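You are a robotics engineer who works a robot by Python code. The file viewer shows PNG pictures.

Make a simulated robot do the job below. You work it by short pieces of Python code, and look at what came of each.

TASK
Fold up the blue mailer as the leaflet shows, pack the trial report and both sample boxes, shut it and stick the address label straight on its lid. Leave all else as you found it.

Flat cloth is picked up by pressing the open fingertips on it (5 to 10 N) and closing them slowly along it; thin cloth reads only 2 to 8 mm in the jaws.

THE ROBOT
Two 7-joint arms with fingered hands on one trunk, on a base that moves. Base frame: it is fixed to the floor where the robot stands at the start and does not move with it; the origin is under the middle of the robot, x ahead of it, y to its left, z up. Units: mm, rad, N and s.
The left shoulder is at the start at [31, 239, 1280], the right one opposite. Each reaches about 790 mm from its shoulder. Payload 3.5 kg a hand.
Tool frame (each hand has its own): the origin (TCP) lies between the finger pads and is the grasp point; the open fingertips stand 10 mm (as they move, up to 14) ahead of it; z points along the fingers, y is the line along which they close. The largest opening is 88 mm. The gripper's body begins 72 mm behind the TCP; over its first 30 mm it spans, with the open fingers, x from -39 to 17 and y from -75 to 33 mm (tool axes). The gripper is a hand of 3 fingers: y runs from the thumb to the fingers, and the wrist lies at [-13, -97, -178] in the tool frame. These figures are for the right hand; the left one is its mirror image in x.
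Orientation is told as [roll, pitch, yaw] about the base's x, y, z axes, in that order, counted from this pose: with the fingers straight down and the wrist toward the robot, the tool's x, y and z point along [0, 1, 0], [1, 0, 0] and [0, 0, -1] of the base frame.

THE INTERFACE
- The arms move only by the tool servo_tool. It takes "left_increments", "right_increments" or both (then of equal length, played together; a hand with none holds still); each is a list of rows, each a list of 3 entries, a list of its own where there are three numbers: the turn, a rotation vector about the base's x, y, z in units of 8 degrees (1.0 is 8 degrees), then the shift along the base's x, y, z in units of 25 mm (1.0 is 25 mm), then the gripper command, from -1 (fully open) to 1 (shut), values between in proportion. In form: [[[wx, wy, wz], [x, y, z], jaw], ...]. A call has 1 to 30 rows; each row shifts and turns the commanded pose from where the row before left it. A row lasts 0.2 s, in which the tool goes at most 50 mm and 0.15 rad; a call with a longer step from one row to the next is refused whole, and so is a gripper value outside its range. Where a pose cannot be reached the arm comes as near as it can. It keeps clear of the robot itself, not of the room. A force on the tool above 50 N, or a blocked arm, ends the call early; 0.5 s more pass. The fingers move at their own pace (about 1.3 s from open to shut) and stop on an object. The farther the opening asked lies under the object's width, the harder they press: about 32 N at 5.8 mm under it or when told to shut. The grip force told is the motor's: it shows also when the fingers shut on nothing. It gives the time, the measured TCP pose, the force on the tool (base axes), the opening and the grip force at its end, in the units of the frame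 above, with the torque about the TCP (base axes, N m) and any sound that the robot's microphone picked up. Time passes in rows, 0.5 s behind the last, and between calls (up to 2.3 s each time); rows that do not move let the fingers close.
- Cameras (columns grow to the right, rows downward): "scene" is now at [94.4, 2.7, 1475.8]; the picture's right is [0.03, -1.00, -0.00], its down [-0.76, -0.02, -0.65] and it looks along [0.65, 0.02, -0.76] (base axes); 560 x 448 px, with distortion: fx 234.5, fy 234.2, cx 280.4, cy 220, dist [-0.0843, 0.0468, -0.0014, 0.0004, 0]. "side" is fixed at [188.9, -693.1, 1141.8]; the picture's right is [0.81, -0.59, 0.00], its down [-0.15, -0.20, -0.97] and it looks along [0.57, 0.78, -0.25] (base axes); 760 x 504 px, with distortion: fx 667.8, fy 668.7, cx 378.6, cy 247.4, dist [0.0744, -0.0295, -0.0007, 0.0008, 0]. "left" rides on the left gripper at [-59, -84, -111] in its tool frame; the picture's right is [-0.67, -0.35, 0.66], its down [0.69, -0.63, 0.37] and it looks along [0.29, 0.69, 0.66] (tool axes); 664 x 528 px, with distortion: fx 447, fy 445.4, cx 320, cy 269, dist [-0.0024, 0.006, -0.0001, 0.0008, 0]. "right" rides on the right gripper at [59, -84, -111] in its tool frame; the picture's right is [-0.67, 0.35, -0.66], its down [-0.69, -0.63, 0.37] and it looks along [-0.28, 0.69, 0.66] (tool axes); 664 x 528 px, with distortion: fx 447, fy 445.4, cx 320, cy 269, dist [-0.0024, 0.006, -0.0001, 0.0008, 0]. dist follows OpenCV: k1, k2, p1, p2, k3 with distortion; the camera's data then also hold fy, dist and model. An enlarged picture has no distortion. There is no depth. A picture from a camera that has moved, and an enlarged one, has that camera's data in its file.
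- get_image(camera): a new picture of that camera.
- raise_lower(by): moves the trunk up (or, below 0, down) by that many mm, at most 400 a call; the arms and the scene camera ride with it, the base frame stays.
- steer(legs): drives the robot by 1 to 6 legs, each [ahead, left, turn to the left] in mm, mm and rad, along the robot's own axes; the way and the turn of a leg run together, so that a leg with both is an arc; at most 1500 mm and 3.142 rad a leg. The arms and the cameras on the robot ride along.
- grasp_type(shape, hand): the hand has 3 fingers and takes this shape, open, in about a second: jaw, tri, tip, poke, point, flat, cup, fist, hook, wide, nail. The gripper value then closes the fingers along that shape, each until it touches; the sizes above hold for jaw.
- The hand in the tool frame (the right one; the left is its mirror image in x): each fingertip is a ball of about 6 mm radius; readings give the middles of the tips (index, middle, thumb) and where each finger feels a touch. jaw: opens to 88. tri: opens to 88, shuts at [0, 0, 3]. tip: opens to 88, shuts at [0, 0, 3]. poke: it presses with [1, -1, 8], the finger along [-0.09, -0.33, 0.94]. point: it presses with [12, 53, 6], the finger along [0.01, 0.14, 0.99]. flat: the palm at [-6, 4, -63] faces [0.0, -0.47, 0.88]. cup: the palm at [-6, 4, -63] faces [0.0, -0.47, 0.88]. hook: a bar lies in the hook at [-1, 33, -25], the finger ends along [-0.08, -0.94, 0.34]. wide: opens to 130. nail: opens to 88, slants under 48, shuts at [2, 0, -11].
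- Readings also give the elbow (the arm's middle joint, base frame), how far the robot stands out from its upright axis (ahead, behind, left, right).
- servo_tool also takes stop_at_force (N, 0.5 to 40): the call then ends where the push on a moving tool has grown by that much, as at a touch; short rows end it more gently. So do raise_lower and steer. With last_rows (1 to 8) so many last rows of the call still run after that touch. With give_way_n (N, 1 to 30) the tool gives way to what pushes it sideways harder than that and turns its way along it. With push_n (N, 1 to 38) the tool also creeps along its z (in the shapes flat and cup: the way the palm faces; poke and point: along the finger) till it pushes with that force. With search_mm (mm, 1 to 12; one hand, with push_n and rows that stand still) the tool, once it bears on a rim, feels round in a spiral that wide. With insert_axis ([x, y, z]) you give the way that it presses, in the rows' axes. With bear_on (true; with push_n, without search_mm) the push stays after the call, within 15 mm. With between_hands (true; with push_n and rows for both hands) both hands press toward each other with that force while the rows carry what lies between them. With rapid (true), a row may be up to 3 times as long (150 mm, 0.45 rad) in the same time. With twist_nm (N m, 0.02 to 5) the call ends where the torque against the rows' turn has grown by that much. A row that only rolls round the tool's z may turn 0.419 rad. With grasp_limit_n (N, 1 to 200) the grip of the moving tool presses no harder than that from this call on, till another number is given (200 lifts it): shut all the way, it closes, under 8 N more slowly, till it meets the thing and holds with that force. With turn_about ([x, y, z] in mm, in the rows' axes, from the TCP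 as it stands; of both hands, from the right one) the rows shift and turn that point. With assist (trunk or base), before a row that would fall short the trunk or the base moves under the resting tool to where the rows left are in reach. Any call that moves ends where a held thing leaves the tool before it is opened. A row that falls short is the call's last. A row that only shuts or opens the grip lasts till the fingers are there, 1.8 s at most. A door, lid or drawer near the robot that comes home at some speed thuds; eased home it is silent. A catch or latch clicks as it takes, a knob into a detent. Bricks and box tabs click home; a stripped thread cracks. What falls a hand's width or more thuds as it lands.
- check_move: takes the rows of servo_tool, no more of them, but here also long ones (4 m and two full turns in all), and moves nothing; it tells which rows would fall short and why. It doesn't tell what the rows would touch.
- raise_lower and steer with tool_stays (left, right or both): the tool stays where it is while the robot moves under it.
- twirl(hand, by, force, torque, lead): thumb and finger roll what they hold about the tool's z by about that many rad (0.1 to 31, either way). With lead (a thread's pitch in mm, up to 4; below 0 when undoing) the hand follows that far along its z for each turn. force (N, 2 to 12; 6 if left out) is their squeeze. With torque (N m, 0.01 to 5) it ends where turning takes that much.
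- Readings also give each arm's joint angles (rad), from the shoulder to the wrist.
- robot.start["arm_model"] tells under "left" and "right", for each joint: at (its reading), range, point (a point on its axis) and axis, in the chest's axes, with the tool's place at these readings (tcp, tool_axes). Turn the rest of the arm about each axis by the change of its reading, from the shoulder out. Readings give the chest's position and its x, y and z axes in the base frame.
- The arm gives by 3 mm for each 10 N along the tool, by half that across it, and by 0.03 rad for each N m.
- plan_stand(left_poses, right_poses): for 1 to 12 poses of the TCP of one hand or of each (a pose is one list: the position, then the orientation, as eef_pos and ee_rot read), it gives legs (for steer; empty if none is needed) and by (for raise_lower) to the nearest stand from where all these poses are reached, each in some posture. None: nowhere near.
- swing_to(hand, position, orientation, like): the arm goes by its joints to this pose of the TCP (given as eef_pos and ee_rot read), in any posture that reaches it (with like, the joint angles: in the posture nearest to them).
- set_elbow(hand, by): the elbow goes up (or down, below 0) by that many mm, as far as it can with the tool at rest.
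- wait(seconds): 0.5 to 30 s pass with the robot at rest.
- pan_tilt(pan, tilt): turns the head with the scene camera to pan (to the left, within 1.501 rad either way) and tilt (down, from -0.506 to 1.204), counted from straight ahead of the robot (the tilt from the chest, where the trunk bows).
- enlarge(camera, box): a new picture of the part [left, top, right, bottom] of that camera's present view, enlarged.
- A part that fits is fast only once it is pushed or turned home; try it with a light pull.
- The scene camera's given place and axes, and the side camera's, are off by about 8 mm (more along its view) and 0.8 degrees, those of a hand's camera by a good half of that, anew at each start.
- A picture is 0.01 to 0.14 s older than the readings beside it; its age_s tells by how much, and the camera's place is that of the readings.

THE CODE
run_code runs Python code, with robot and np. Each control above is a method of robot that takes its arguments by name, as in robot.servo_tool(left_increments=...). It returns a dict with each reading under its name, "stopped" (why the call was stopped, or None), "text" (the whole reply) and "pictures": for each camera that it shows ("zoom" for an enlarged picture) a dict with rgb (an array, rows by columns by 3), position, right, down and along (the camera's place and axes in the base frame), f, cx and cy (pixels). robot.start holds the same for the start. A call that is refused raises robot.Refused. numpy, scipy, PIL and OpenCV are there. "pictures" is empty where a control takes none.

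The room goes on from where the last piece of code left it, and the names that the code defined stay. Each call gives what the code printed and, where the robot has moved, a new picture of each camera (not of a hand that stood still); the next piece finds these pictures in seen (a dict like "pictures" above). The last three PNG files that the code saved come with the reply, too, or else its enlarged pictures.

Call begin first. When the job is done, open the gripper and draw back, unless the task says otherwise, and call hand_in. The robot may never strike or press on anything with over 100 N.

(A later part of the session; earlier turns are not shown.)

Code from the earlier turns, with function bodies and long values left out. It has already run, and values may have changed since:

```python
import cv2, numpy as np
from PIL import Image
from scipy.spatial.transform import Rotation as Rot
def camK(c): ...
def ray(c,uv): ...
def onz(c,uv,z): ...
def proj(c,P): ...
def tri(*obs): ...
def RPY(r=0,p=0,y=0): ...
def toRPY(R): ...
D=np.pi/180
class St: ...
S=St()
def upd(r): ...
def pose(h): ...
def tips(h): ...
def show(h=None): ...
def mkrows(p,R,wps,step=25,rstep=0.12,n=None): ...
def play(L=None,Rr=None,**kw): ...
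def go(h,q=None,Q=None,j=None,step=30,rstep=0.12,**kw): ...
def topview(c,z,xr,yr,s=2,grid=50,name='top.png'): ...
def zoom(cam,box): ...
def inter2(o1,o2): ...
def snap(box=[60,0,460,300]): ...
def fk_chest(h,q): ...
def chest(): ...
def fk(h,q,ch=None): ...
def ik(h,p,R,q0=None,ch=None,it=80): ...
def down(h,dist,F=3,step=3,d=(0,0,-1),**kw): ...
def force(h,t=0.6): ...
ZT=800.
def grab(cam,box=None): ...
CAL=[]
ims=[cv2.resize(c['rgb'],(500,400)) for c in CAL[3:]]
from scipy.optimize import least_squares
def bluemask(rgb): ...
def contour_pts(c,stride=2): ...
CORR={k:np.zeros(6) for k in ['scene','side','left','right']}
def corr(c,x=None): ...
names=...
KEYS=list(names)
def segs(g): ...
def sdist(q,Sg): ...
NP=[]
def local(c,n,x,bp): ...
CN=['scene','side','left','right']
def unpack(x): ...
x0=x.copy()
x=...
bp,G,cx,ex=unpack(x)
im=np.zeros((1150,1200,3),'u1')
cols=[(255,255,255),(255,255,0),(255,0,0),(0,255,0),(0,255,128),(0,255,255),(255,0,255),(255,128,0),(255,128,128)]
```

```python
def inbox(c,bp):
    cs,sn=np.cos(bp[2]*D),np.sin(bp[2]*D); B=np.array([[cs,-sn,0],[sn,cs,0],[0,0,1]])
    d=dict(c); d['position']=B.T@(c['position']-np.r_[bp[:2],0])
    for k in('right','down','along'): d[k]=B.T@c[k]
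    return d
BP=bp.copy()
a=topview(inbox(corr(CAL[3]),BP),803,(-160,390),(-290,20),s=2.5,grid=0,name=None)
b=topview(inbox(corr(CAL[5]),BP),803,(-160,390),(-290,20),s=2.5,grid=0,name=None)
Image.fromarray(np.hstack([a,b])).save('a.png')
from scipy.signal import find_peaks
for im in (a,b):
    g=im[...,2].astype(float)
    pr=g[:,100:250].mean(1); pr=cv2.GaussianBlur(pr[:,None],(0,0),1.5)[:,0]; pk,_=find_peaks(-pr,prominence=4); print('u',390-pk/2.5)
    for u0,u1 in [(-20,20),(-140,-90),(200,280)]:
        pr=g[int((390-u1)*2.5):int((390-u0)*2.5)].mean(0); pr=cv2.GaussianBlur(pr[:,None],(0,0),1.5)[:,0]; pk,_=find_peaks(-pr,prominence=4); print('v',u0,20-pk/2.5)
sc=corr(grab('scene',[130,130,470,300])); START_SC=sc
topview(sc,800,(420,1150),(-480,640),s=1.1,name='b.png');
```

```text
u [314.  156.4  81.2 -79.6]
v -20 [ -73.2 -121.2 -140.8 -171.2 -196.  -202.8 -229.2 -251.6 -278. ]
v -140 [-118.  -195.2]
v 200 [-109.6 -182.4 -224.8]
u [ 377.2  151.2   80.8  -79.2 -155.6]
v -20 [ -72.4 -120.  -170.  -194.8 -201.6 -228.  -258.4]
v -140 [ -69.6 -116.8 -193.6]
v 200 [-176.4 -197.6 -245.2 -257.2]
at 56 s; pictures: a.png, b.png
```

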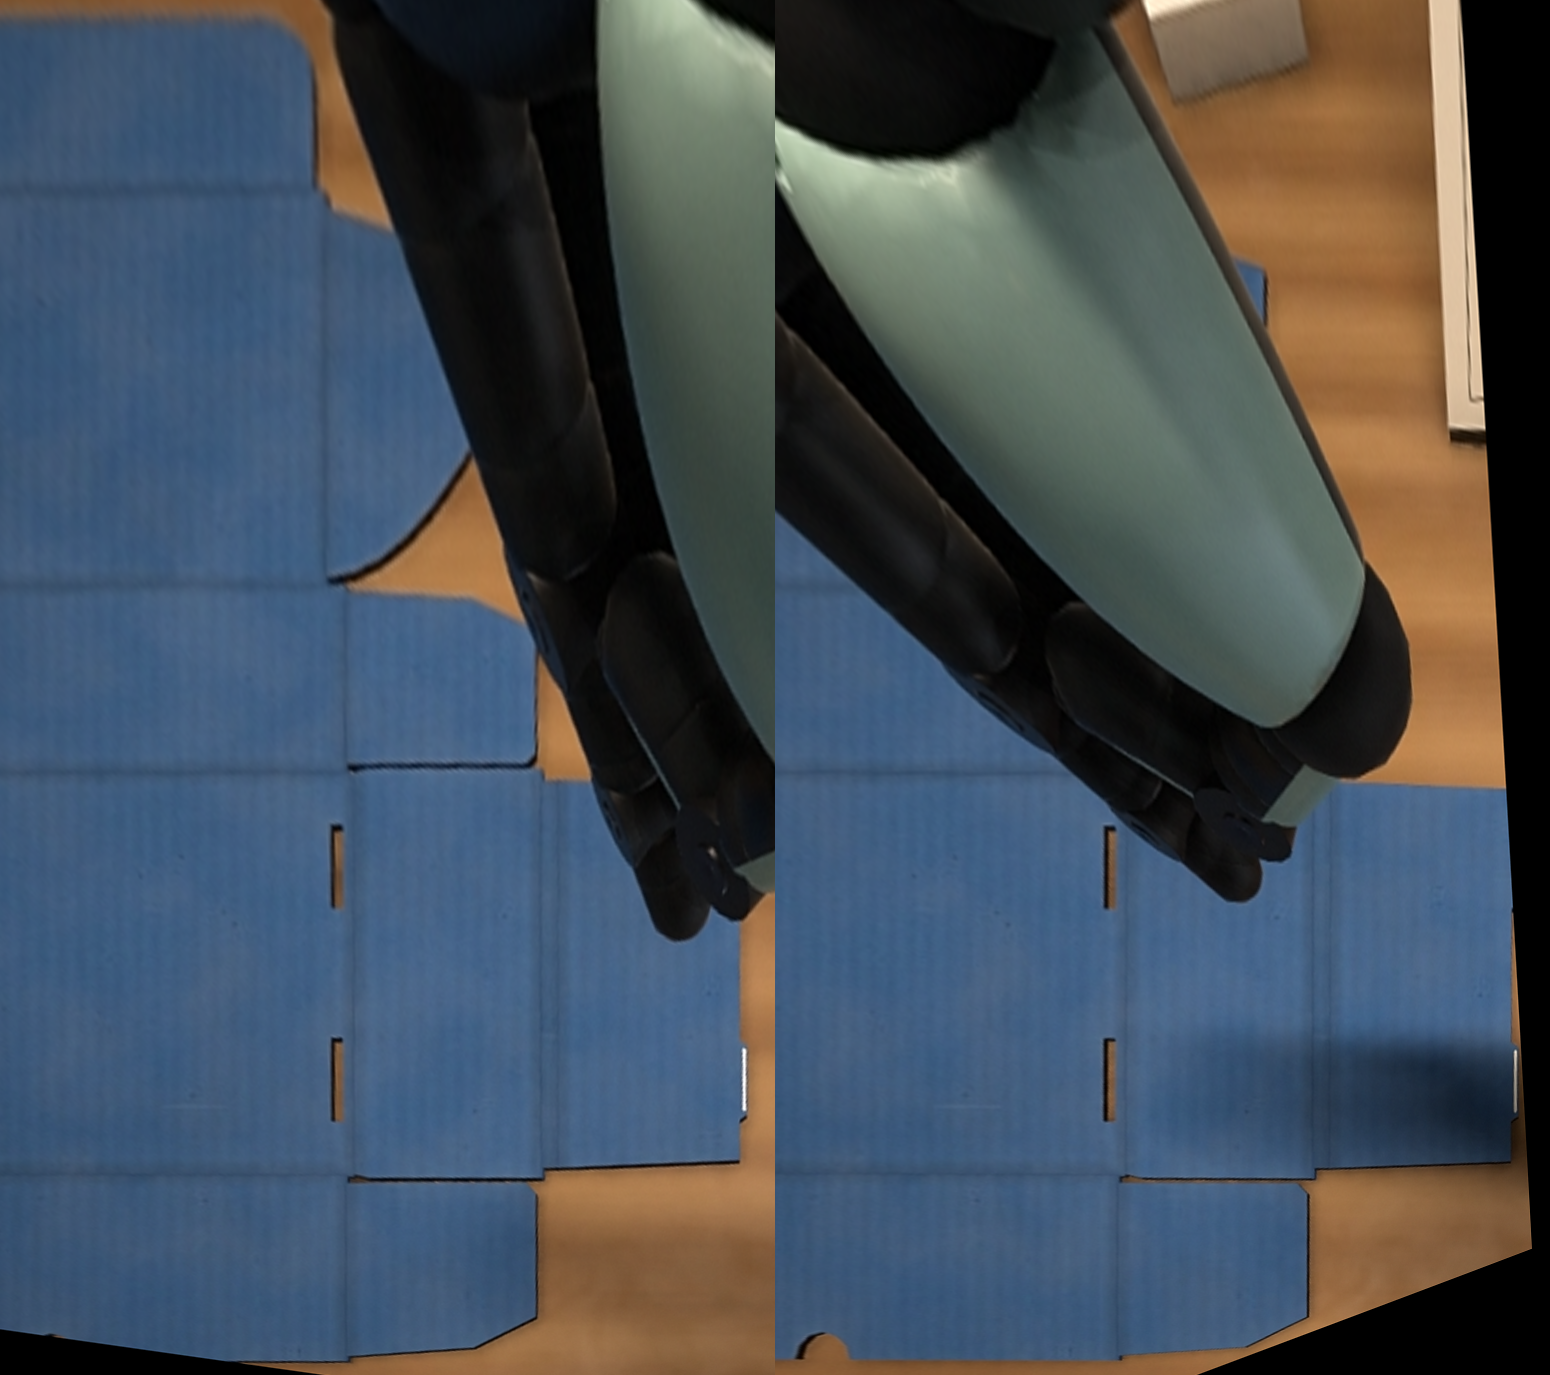

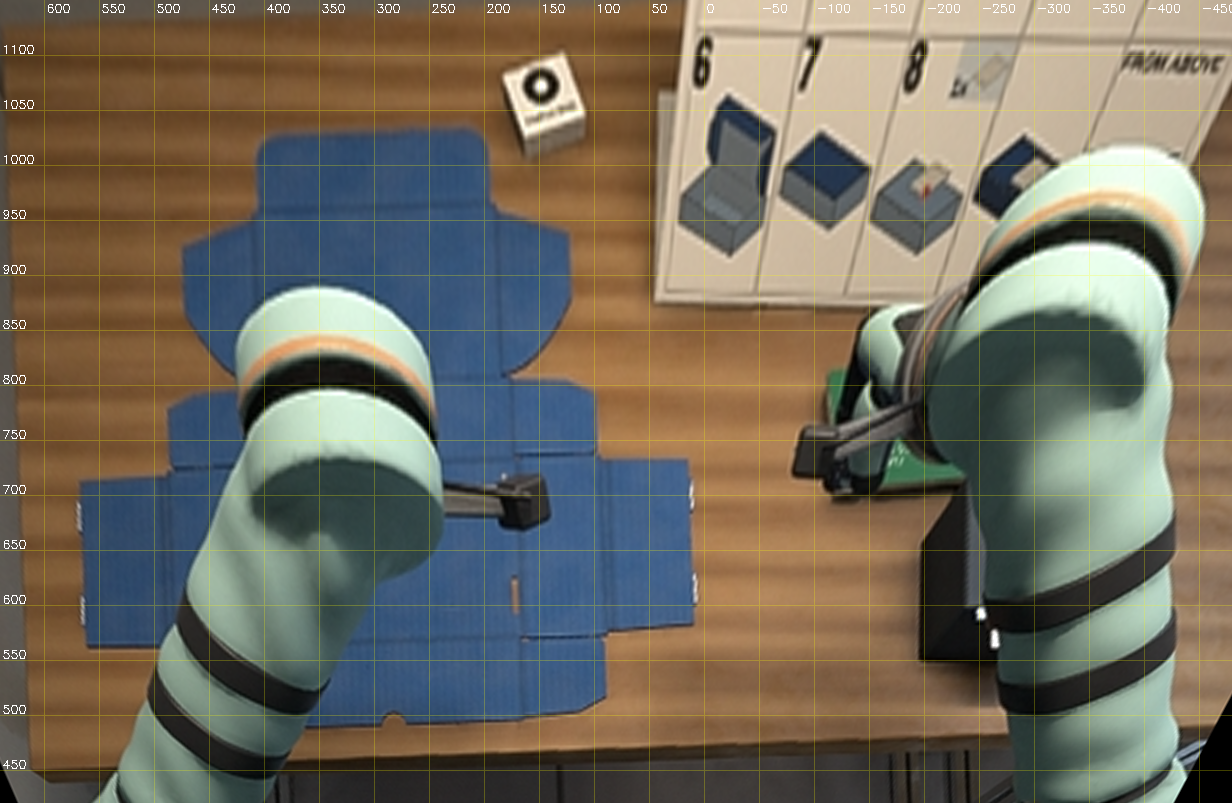

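```python
def rx(a): return Rot.from_rotvec([a*D,0,0]).as_matrix()
def ry(a): return Rot.from_rotvec([0,a*D,0]).as_matrix()
def rz(a): return Rot.from_rotvec([0,0,a*D]).as_matrix()
PAN={} # name:(parent, hinge point(u,v), axis, polygon)
PAN['floor']=(None,None,None,[(-80,-120),(80,-120),(80,120),(-80,120)])
PAN['F']=('floor',(-80,0),(0,1,0),[(-80,-117),(-153.5,-117),(-153.5,-11),(-146,-8),(-142.5,0),(-146,8),(-153.5,11),(-153.5,117),(-80,117)])
PAN['B']=('floor',(80,0),(0,-1,0),[(80,-117),(155,-117),(155,117),(80,117)])
PAN['lid']=('B',(155,0),(0,-1,0),[(155,-109),(311,-109),(311,109),(155,109)])
PAN['T']=('lid',(311,0),(0,-1,0),[(311,-104),(360,-104),(372,-98),(378,-85),(378,85),(372,98),(360,104),(311,104)])
for n,s in(('L',1),('R',-1)):
    m=lambda P:[(a,b*s) for a,b in P]
    PAN['eF'+n]=('F',(0,117*s),(s,0,0),m([(-82,117),(-82,187),(-87,192.5),(-137,192.5),(-149,168),(-152,117)]))
    PAN['eB'+n]=('B',(0,117*s),(s,0,0),m([(82,117),(82,187),(87,192.5),(137,192.5),(149,168),(152,117)]))
    PAN['S'+n]=('floor',(0,120*s),(s,0,0),m([(-80.5,120),(-80.5,195),(80.5,195),(80.5,120)]))
    PAN['K'+n]=('S'+n,(0,195*s),(s,0,0),m([(-77,195),(-77,201.5),(77,201.5),(77,195)]))
    PAN['I'+n]=('K'+n,(0,201.5*s),(s,0,0),m([(-77,201.5),(-73.5,273.5),(-58,273.5),(-56,276),(-29,276),(-27,273.5),(27,273.5),(29,276),(56,276),(58,273.5),(73.5,273.5),(77,201.5)]))
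    PAN['D'+n]=('lid',(0,109*s),(s,0,0),m([(157,109),(161,125),(172,139),(195,158),(223,174),(281,174),(304,109)]))
ANG={k:0. for k in PAN}
def frames(ang=None,bp=None):
    ang={**ANG,**(ang or {})}; bp=BP if bp is None else bp; T={}
    for k,(par,hp,ax,poly) in PAN.items():
        if par is None: T[k]=(rz(bp[2]),np.array([bp[0],bp[1],ZT+1.5]))
        else:
            R,t=T[par]; Ri=Rot.from_rotvec(np.array(ax)*ang[k]*D).as_matrix(); h=np.r_[hp,0.]
            T[k]=(R@Ri,t+R@(h-Ri@h))
    return T
def PP(k,u,v,w=0,ang=None,bp=None):
    R,t=frames(ang,bp)[k]; return R@np.array([u,v,w],float)+t
def BW(u,v,z,bp=None):
    bp=BP if bp is None else bp; return rz(bp[2])@np.array([u,v,0.])+np.array([bp[0],bp[1],ZT+z])
def WB(P,bp=None):
    bp=BP if bp is None else bp; return (np.array(P)-np.array([bp[0],bp[1],ZT]))@rz(bp[2])
def overlay(c,ang=None,bp=None,name=None,scale=1,pts=None):
    cc=corr(c) if 'cam' in c else c; im=c['rgb'].copy()
    if scale!=1: im=cv2.resize(im,None,fx=scale,fy=scale,interpolation=cv2.INTER_CUBIC)
    ov=im.copy()
    for k,(R,t) in frames(ang,bp).items():
        P=np.array([(a,b,0) for a,b in PAN[k][3]],float)@R.T+t
        for a,b in zip(P,np.roll(P,-1,0)):
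            Q=a+np.linspace(0,1,10)[:,None]*(b-a); Xc=(Q-cc['position'])@np.array([cc['right'],cc['down'],cc['along']]).T
            Q=Q[(Xc[:,2]>20)&(np.hypot(Xc[:,0],Xc[:,1])<(1.6 if cc.get('dist') is not None else 5)*Xc[:,2])]
            if len(Q)>1: cv2.polylines(ov,[np.round(((proj(cc,Q)+0.5)*scale-0.5)*16).astype('i4')],False,(255,255,0),1,cv2.LINE_AA,4)
    im=cv2.addWeighted(im,0.45,ov,0.55,0)
    if pts is not None:
        for q in (proj(cc,pts)+0.5)*scale-0.5: cv2.circle(im,(int(q[0]),int(q[1])),3,(255,0,0),-1)
    if name: Image.fromarray(im).save(name)
    return im
def zoomon(cam,P,half):
    c=grab(cam); u,v=proj(corr(c),P)[0]; H,W=c['rgb'].shape[:2]; hw=half; hh=half*H/W
    u=np.clip(u,hw,W-hw); v=np.clip(v,hh,H-hh); return grab(cam,[u-hw,v-hh,u+hw,v+hh])
def go2(ql=None,Ql=None,qr=None,Qr=None,jl=None,jr=None,step=30,rstep=0.12,**kw):
    pl,Rl=pose('left'); pr,Rr=pose('right')
    a=(pl if ql is None else ql,Rl if Ql is None else Ql,S.jaw['left'] if jl is None else jl); b=(pr if qr is None else qr,Rr if Qr is None else Qr,S.jaw['right'] if jr is None else jr)
    n=max(len(mkrows(pl,Rl,[a],step,rstep)),len(mkrows(pr,Rr,[b],step,rstep)))
    return play(mkrows(pl,Rl,[a],n=[n]),mkrows(pr,Rr,[b],n=[n]),**kw)
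go('left',BW(-20,100,120),RPY())
go2(BW(-20,100,40),RPY(),BW(-20,-100,40),RPY())
go2(BW(-20,100,17),RPY(),BW(-20,-100,17),RPY(),step=10); show()
r=down('left',10,F=2.5,step=1); print(tips('left')[0],r['left_force'])
r=down('right',10,F=2.5,step=1); print(tips('right')[0],r['right_force'],r['left_elbow'])
```

```text
left pos [619.9, 386.4, 816.1] rot [-0.1 -0.3  0.1] F [1.1, -0.8, 0.3] w 0.0 ff 0.1 poke
right pos [627.6, 188.9, 817.2] rot [-0.1  0.1  0.1] F [0.6, -0.2, 0.0] w 0.0 ff 0.1 poke
STOPPED stopped in row 7 (left hand): the force on the tool changed by as much as was asked; the commanded pose now lies on the row's line, as far along as the tool got
[620.21 383.8  809.81] [-0.5, -0.7, 0.3]
STOPPED stopped in row 7 (right hand): the force on the tool changed by as much as was asked; the commanded pose now lies on the row's line, as far along as the tool got
[630.59 190.6  809.29] [0.2, -0.4, 1.5] [261.8, 505.8, 1064.0]
at 67 s; pictures: scene, right, left, side
```

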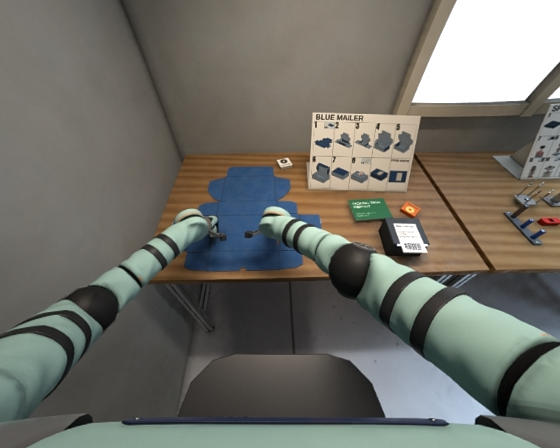

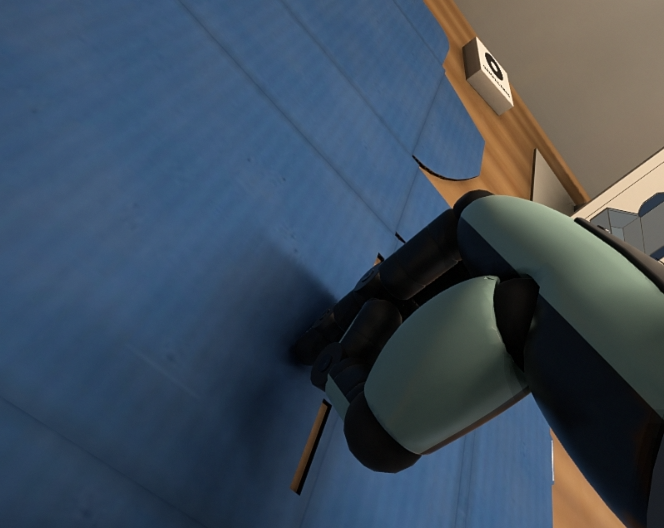

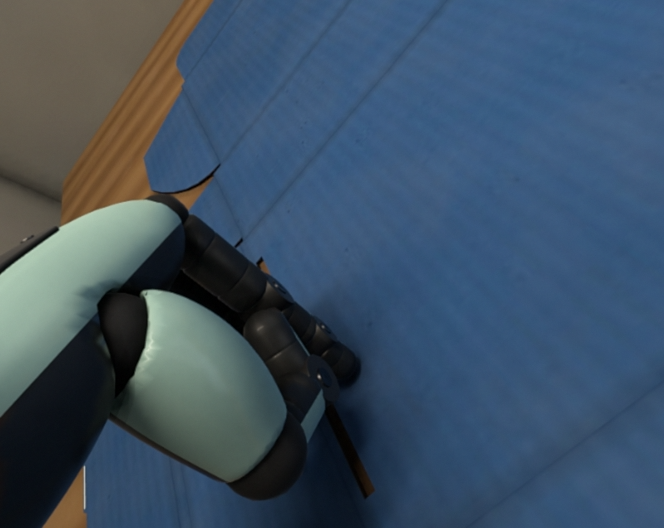

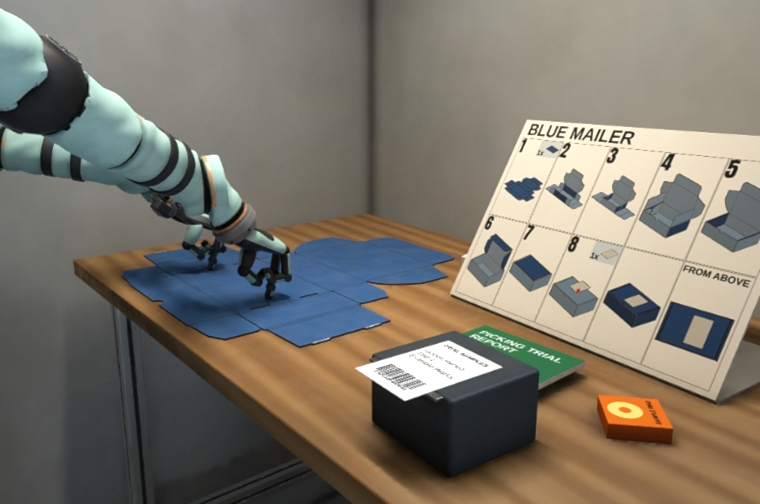

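```python
def rel(d,n,j,w=(0,0,0)): return [[(np.array(w,float)/n/(8*D)).tolist(),(np.array(d,float)/n/25).tolist(),j]]*n
r=play(rel([0,0,0],3,-1)+rel([-80,-10,0],14,-1),rel([0,0,0],3,-1)+rel([-80,-10,0],14,-1),push_n=4)
show(); print(r['text'][-400:])
overlay(grab('side',[60,200,460,420]),bp=BP+[-80,-10,0],name='a.png');
```

```text
left pos [540.0, 374.8, 811.5] rot [-0.1 -0.3  0.1] F [0.5, -0.5, 0.7] w 0.0 ff 0.1 poke
right pos [547.0, 176.8, 812.0] rot [-0.1  0.   0.1] F [-0.9, 0.1, 1.4] w 0.0 ff 0.0 poke
w a turn about the tool's z of: [1.92, -2.094]
right joints allow a turn about the tool's z of: [0.698, -0.873]
trunk travel left (down, up): [-352.0, 102.0]
robot x, y, heading: [49.9, 158.9, -0.004]
stands out: [532.0, 253.0, 454.0, 304.0]
chest position: [32.5, 158.6, 1276.9]
chest axes: [[0.9995, -0.0002, -0.0314], [0.0002, 1.0, -0.0008], [0.0314, 0.0008, 0.9995]]
head pan, tilt: [0.002, 0.85]
at 71 s; pictures: scene, right, left, side, a.png
```

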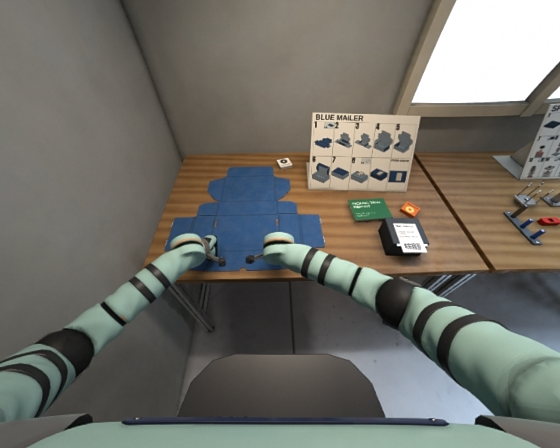

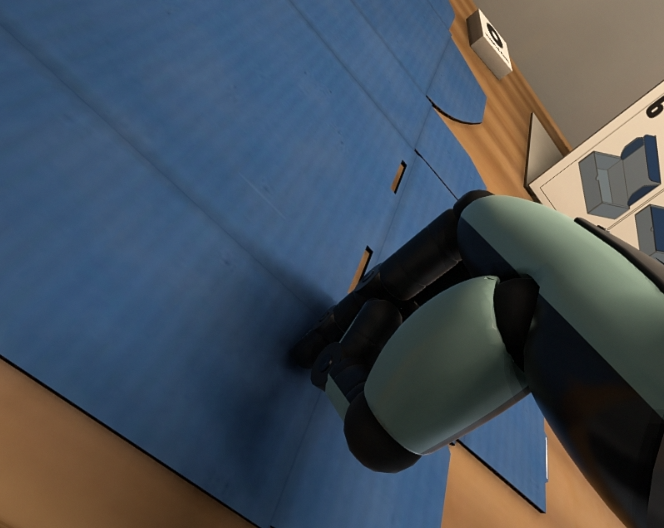

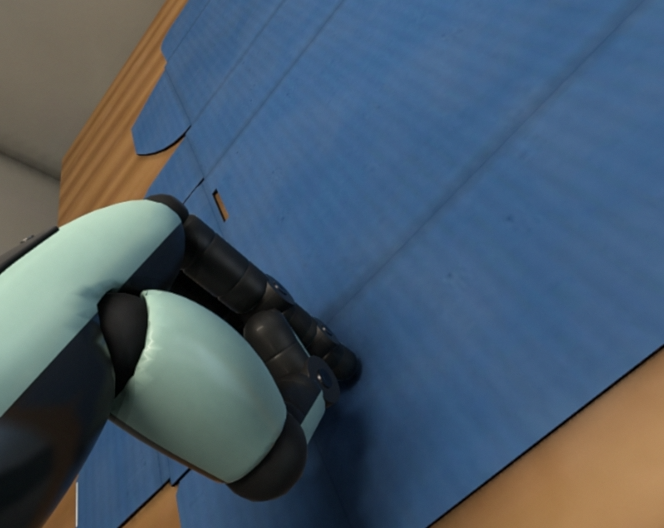

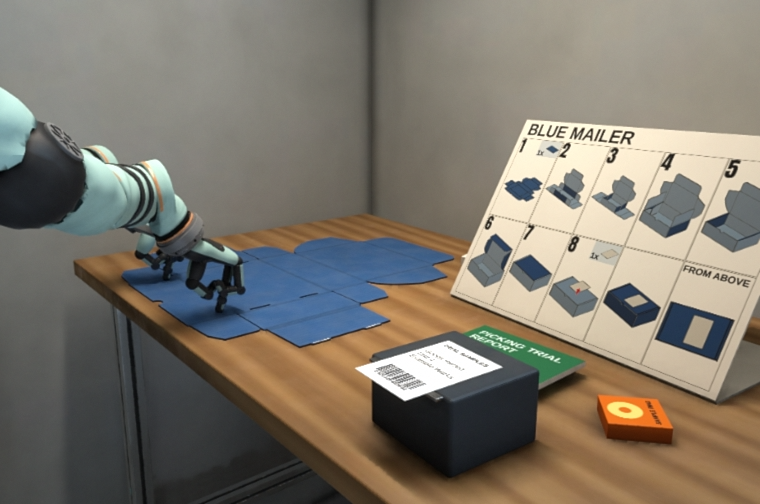

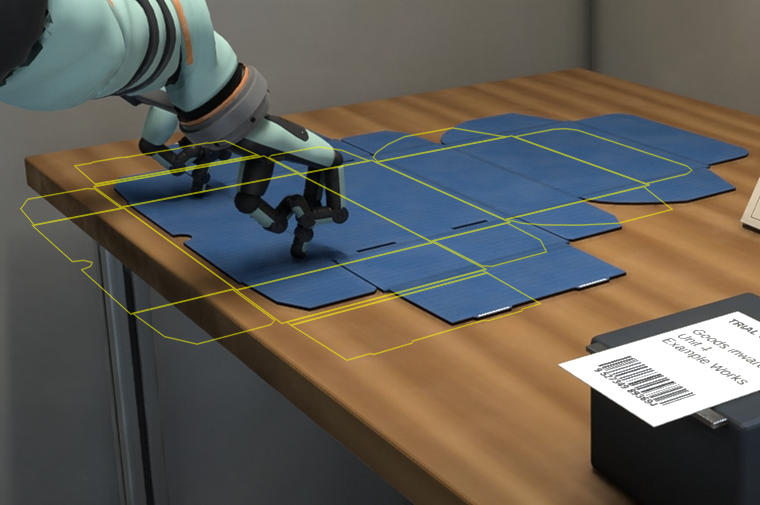

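```python
print(r['text'])
play(rel([0,0,30],3,-1),rel([0,0,30],3,-1))
r=upd(robot.set_elbow(hand='left',by=-80)); print(r['left_elbow'],r['stands out'],r['left_joint angles'])
r=upd(robot.raise_lower(by=-60)) if False else r
```

```text
clock: 70.9
left_eef_pos: [540.0, 374.8, 811.5]
left_ee_rot: [-0.002, -0.005, 0.002]
left_force: [0.5, -0.5, 0.7]
left_moment: [-0.04, -0.01, 0.0]
left_grip_width: 0.0
left_finger_force: 0.1
left_shape: poke
left_fingertips: [[-1.9, -1.5, 1.7], [6.7, -3.1, -38.6], [-4.9, -2.8, -34.5]]
left_touch: [[-4.9, 2.4, 7.7], -, -]
left_joint angles: [0.36, 0.55, -0.616, 1.531, 0.525, -1.143, 1.056]
left_elbow: [195.5, 532.7, 1033.4]
right_eef_pos: [547.0, 176.8, 812.0]
right_ee_rot: [-0.002, 0.0, 0.002]
right_force: [-0.9, 0.1, 1.4]
right_moment: [0.04, 0.01, 0.02]
right_grip_width: 0.0
right_finger_force: 0.0
right_shape: poke
right_fingertips: [[2.2, -0.9, 2.1], [-7.2, -2.8, -39.5], [3.6, -3.3, -35.6]]
right_touch: [[3.9, 2.5, 9.1], -, -]
right_joint angles: [0.747, 0.112, -1.03, 1.131, 0.44, -1.319, 1.573]
right_elbow: [283.6, -60.7, 1058.1]
left joints allow a turn about the tool's z of: [1.92, -2.094]
right joints allow a turn about the tool's z of: [0.698, -0.873]
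trunk travel left (down, up): [-352.0, 102.0]
robot x, y, heading: [49.9, 158.9, -0.004]
stands out: [532.0, 253.0, 454.0, 304.0]
chest position: [32.5, 158.6, 1276.9]
chest axes: [[0.9995, -0.0002, -0.0314], [0.0002, 1.0, -0.0008], [0.0314, 0.0008, 0.9995]]
head pan, tilt: [0.002, 0.85]
[163.7, 451.1, 995.5] [532.0, 252.0, 358.0, 307.0] [0.232, 0.216, -0.178, 1.611, 0.461, -1.333, 0.653]
at 74 s; pictures: scene, right, left, side
```

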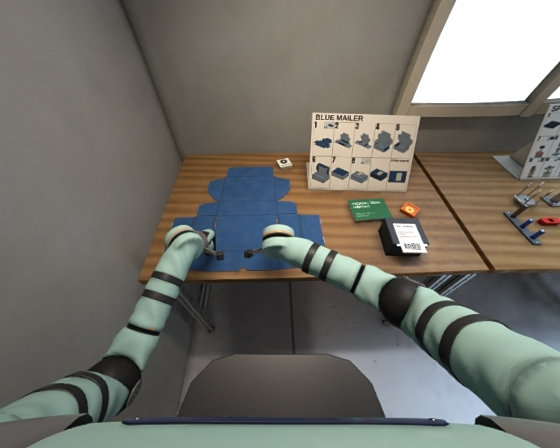

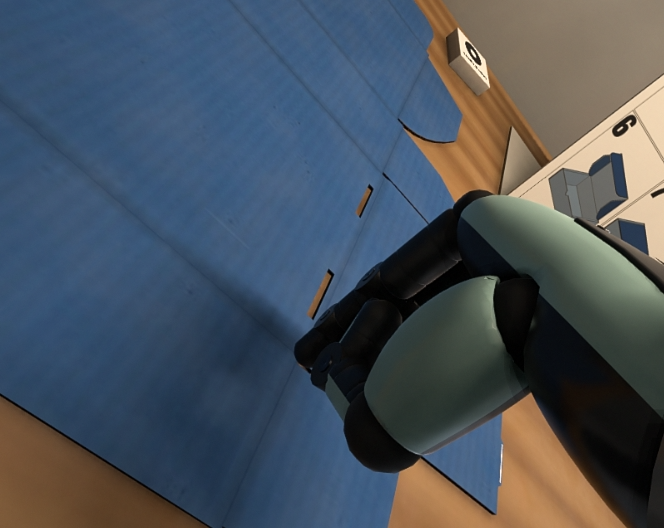

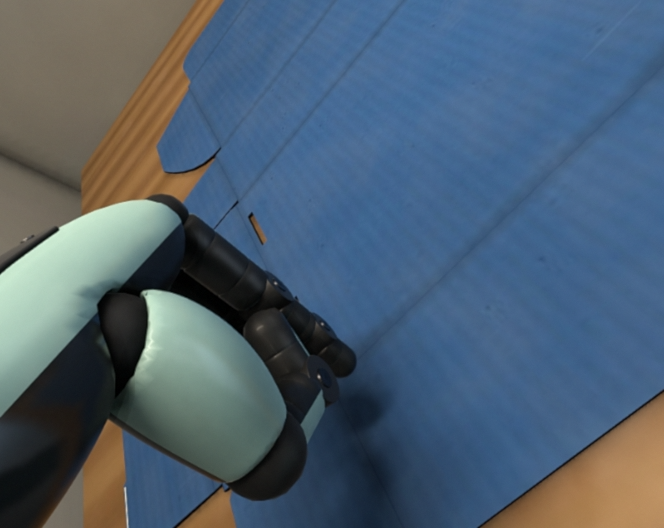

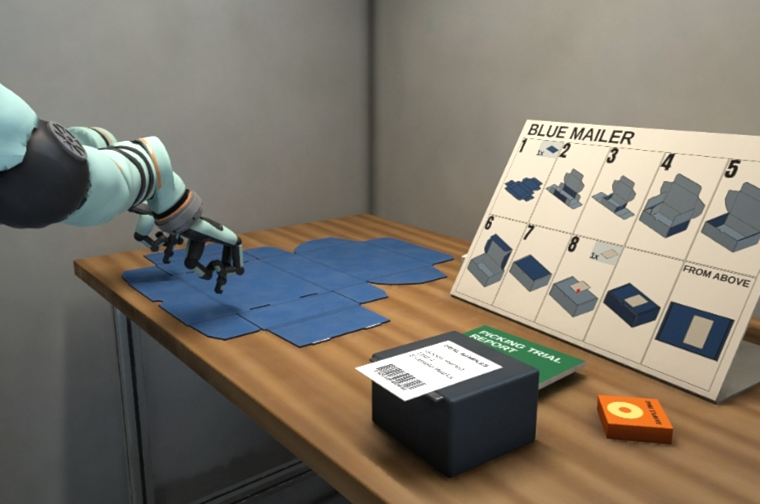

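```python
cl=corr(CAL[8]); cs=corr(dict(seen['side'],cam='side')); cr=corr(CAL[4])
print(inter2((cl,(190,157)),(cs,(371,100))))
print(inter2((cl,(60,75)),(cs,(371,100))))
print(inter2((cr,(620,10)),(cs,(371,100))))
print('table corners',onz(cl,(190,157),800),onz(cs,(74,262),800),onz(cs,(365,214),800),onz(cs,(400,500),800))
print(onz(cl,(660,482),800),onz(cl,(480,510),800),onz(cl,(186,527),800))
z=grab('scene',[100,250,260,378])
```

```text
[1180.07  691.12  762.11]
[1176.4   685.98 1017.33]
[1119.8  606.9  998.9]
table corners [1099.64  634.17  800.  ] [448.81 597.79 800.  ] [1119.2   632.75  800.  ] [ 494.57 -305.77  800.  ]
[458.54 199.07 800.  ] [463.81 299.25 800.  ] [506.38 613.66 800.  ]
at 74 s; pictures: 092_zoom.png
```

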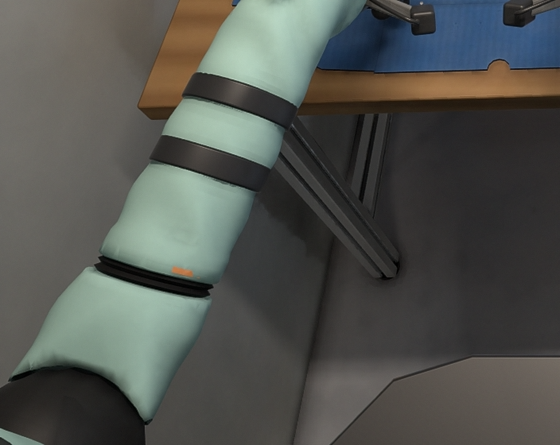

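```python
zc=corr(z)
for uv in [(295,440),(310,350),(328,265)]: print(onz(zc,uv,0))
for uv in [(138,110),(300,103),(550,98)]: print(onz(zc,uv,800))
upd(robot.grasp_type(shape='point',hand='right')); r=upd(robot.grasp_type(shape='point',hand='left'))
print(r['left_fingertips'],r['right_fingertips'])
r=play(rel([0,0,10],3,-1),rel([0,0,10],3,-1)); print(r['left_fingertips'],r['right_fingertips'])
def tcp_for(h,P,Q,k=0): return np.array(P,float)-Q@np.array(S.last[h+'_fingertips'][k])
go2(tcp_for('left',BW(10,85,20),RPY()),RPY(),tcp_for('right',BW(10,-85,20),RPY()),RPY()); show(); print(S.last['left_elbow'],S.last['stands out'])
r=down('left',16,F=2.5,step=1); print(tips('left')[0],r['left_force'],r.get('left_touch'))
r=down('right',16,F=2.5,step=1); print(tips('right')[0],r['right_force'],r.get('right_touch'))
r=play(rel([0,0,0],3,-1)+rel([-30,0,0],10,-1),rel([0,0,0],3,-1)+rel([-30,0,0],10,-1),push_n=4); show();print(S.last['left_elbow'],S.last['stands out'])
overlay(grab('side',[60,200,460,420]),bp=BP+[-30,0,0],name='a.png');
```

```text
[268.1  670.88   0.  ]
[391.67 680.14   0.  ]
[524.28 683.28   0.  ]
[446.22 609.22 800.  ]
[454.07 462.   800.  ]
[460.55 230.13 800.  ]
[[-10.6, 54.5, 1.0], [7.4, -5.7, -46.0], [-15.5, 28.6, -22.7]] [[11.1, 52.5, -0.1], [-7.9, -6.2, -48.8], [14.7, 26.0, -23.1]]
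[[-10.5, 49.7, 2.3], [7.6, -5.4, -48.8], [-15.4, 26.0, -23.4]] [[11.1, 52.5, -0.1], [-7.9, -6.2, -48.8], [14.7, 26.0, -23.1]]
left pos [601.2, 384.6, 825.1] rot [-0.1 -0.3  0.1] F [0.4, -1.0, 0.3] w 0.0 ff 0.1 point
right pos [604.2, 189.4, 820.1] rot [-0.1  0.1  0.1] F [-0.1, -0.1, -0.4] w 0.0 ff 0.1 point
[221.1, 451.5, 1017.7] [613.0, 252.0, 357.0, 308.0]
[654.72 370.97 809.2 ] [0.9, 0.1, -0.3] None
STOPPED stopped in row 15 (right hand): the force on the tool changed by as much as was asked; the commanded pose now lies on the row's line, as far along as the tool got
[660.2  202.   807.53] [-0.5, -0.3, 2.1] [[11.8, 52.5, 3.4], None, None]
left pos [571.1, 383.3, 805.8] rot [-0.2 -1.   0.1] F [1.1, -0.2, 6.3] w 80.7 ff 0.1 point
right pos [577.1, 190.5, 805.9] rot [ 0.2 -0.9 -0.2] F [2.6, 0.9, 6.3] w 0.0 ff 0.0 point
[191.4, 452.4, 1002.7] [588.0, 253.0, 360.0, 304.0]
at 90 s; pictures: scene, right, left, side, a.png
```

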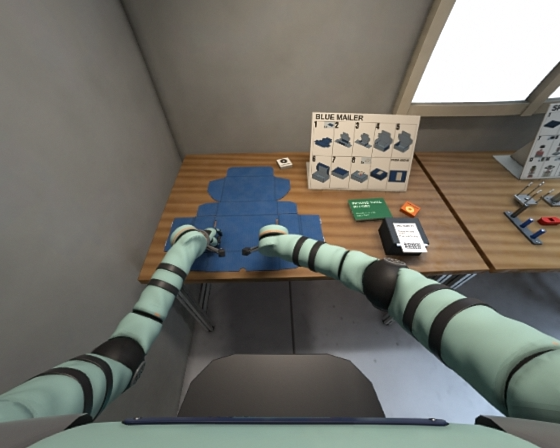

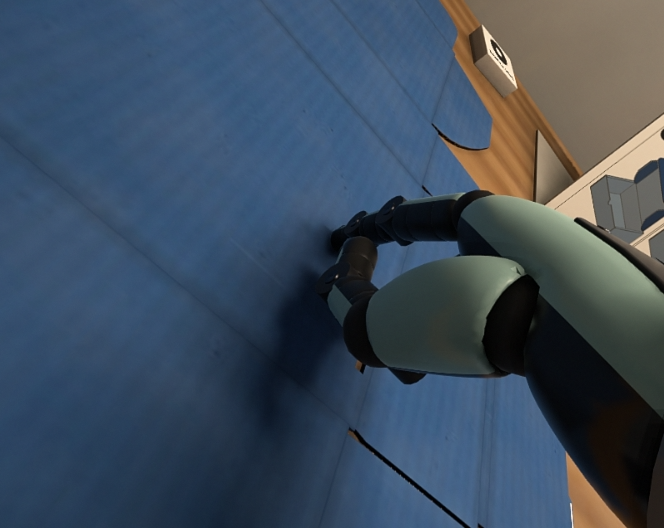

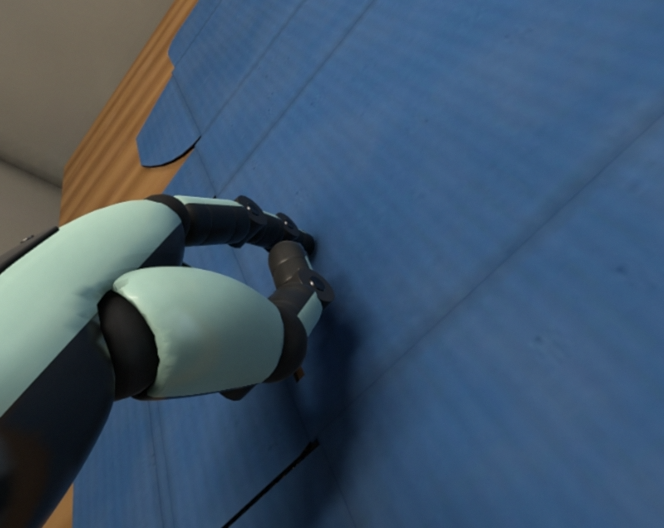

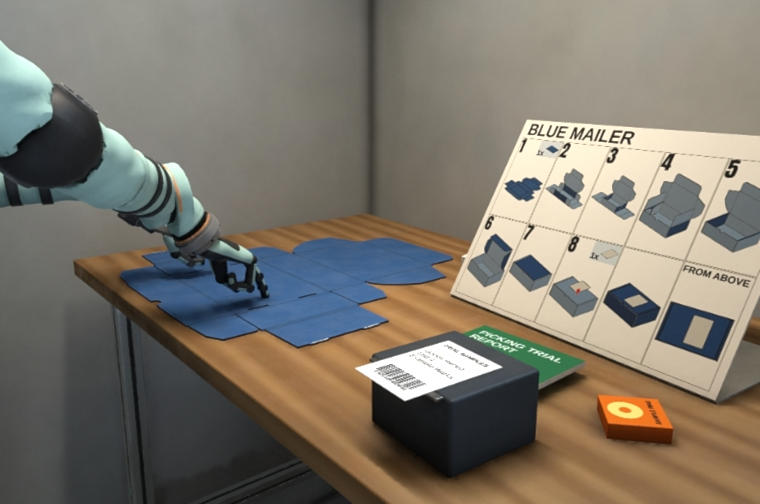

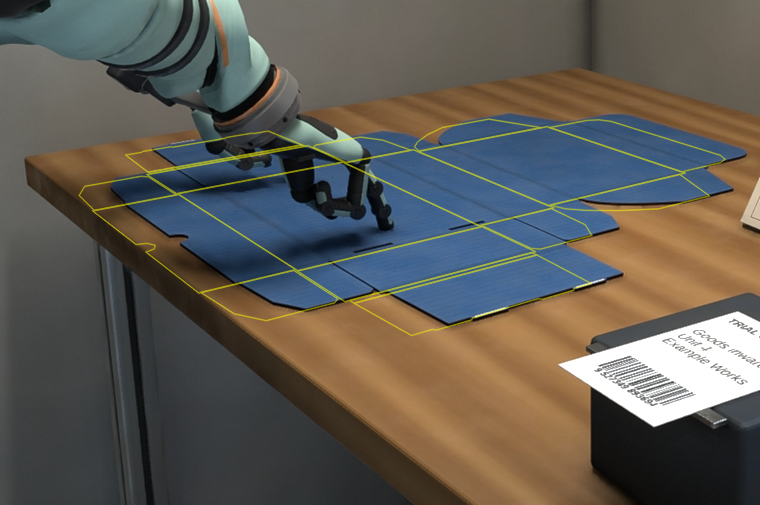

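```python
r=S.last
for h in('left','right'): print(r[h+'_fingertips'],r.get(h+'_touch'))
for i in range(3):
    r=play(rel([-6,0,0],2,-1),rel([-6,0,0],2,-1))
    for h in('left','right'): print(h,r[h+'_eef_pos'],r[h+'_force'],r[h+'_fingertips'][0],r.get(h+'_touch'))
overlay(grab('side',[60,200,460,420]),bp=BP+[-3,0,0],name='a.png');
```

```text
[[-12.0, 53.3, -0.1], [7.6, -5.4, -48.8], [-15.4, 26.0, -23.4]] [[-11.7, 55.8, 4.1], None, None]
[[12.6, 53.9, -0.2], [-7.9, -6.2, -48.8], [14.7, 26.0, -23.1]] [[13.1, 54.7, 3.7], None, None]
left [565.6, 383.0, 805.4] [2.8, 0.0, 6.8] [-11.4, 53.1, 0.3] [[-13.3, 55.7, 4.5], None, None]
right [572.0, 190.3, 806.1] [2.3, 1.5, 4.2] [10.9, 53.1, 0.6] [[13.2, 55.5, 3.7], None, None]
left [560.1, 383.0, 805.5] [2.9, 0.8, 8.4] [-11.1, 51.7, -0.3] [[-13.7, 54.9, 3.8], None, None]
right [565.4, 190.4, 805.3] [2.8, -0.2, 5.7] [11.1, 51.2, 0.1] [[12.9, 55.1, 3.4], None, None]
left [554.6, 383.1, 805.7] [2.6, 0.9, 7.1] [-11.4, 52.2, -0.1] [[-12.7, 55.5, 4.4], None, None]
right [559.1, 190.5, 806.0] [1.2, -0.4, 6.9] [11.1, 51.2, 0.1] [[13.2, 55.5, 4.0], None, None]
at 92 s; pictures: scene, right, left, side, a.png
```

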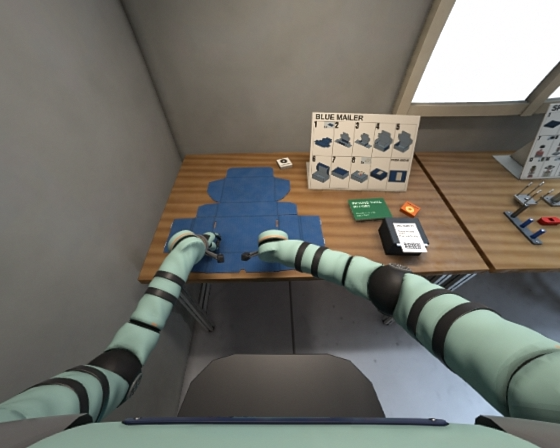

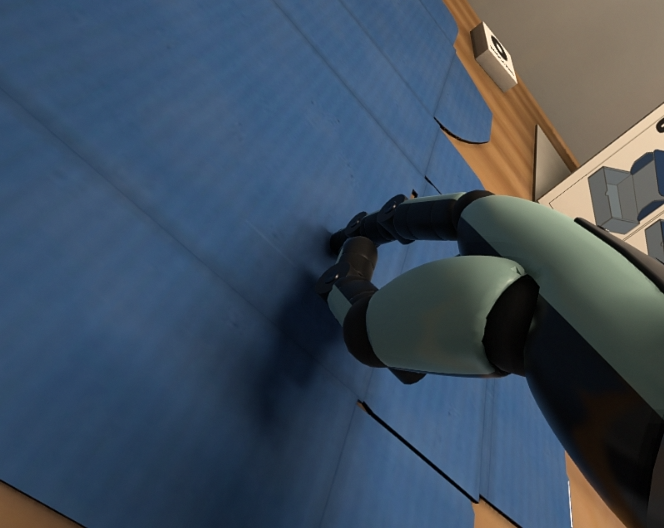

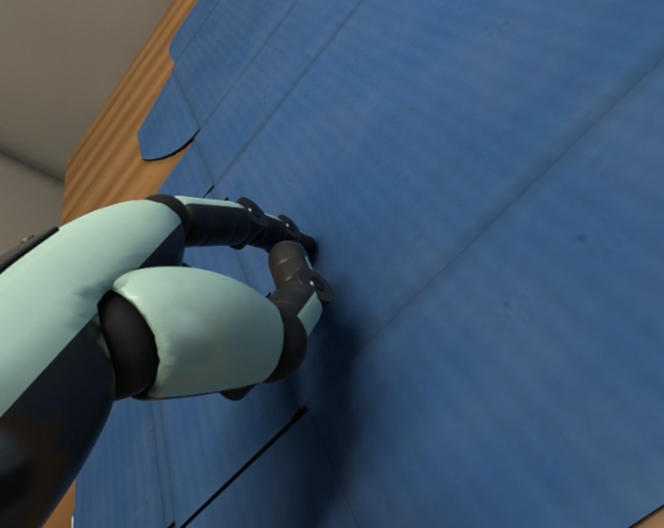

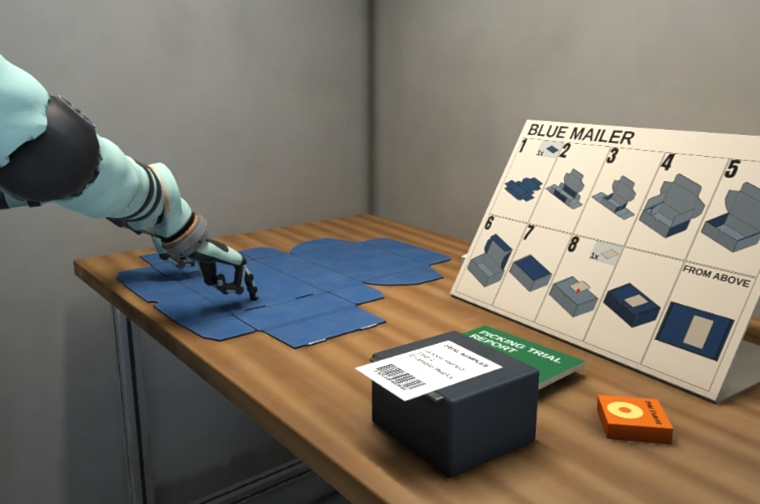

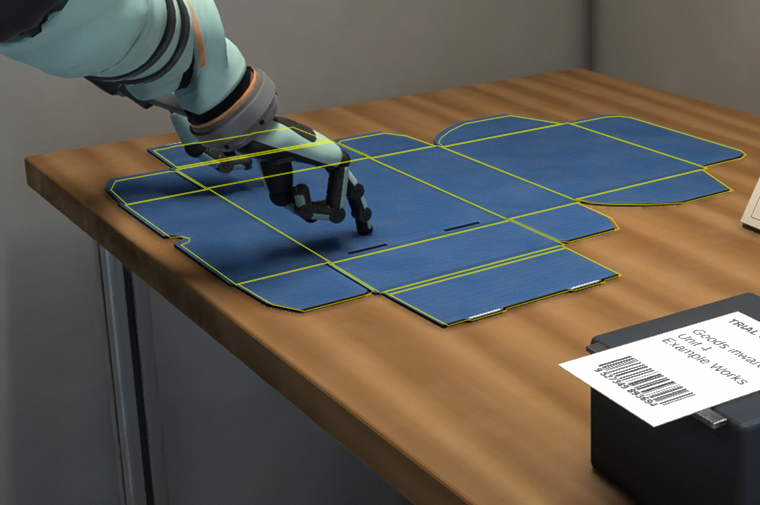

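```python
r=play(rel([0,0,2.5],2,-1)+rel([0,0,0],3,-1),rel([0,0,2.3],2,-1)+rel([0,0,0],3,-1))
for h in('left','right'): print(h,r[h+'_eef_pos'],r[h+'_force'],r[h+'_fingertips'][0],r.get(h+'_touch'))
for i in range(2):
    r=play(rel([-10,0,0],5,-1),rel([-10,0,0],5,-1))
    for h in('left','right'): print(h,r[h+'_eef_pos'],r[h+'_force'],r[h+'_fingertips'][0],r.get(h+'_touch'))
overlay(grab('side',[60,200,460,420]),bp=BP+[-7,0,0],name='a.png');
```

```text
left [552.9, 382.5, 806.4] [1.0, 1.1, 5.8] [-11.4, 52.2, -0.1] [[-12.8, 54.8, 4.0], None, None]
right [559.1, 191.1, 808.2] [0.8, -0.8, 2.8] [10.8, 50.7, 1.4] [[11.7, 52.7, 5.4], None, None]
left [544.5, 382.7, 807.3] [1.2, 0.3, 3.1] [-10.4, 51.3, 0.9] [[-11.7, 52.1, 5.5], None, None]
right [548.8, 190.8, 807.1] [0.5, -0.4, 2.2] [11.1, 53.5, -0.6] [[11.6, 52.5, 3.8], None, None]
left [534.4, 382.7, 806.7] [1.7, -0.2, 3.0] [-11.6, 53.8, -0.5] [[-12.4, 54.1, 4.1], None, None]
right [540.0, 192.1, 806.6] [1.9, 0.9, 3.3] [12.0, 51.2, -0.3] [[13.0, 53.5, 3.8], None, None]
at 96 s; pictures: scene, right, left, side, a.png
```

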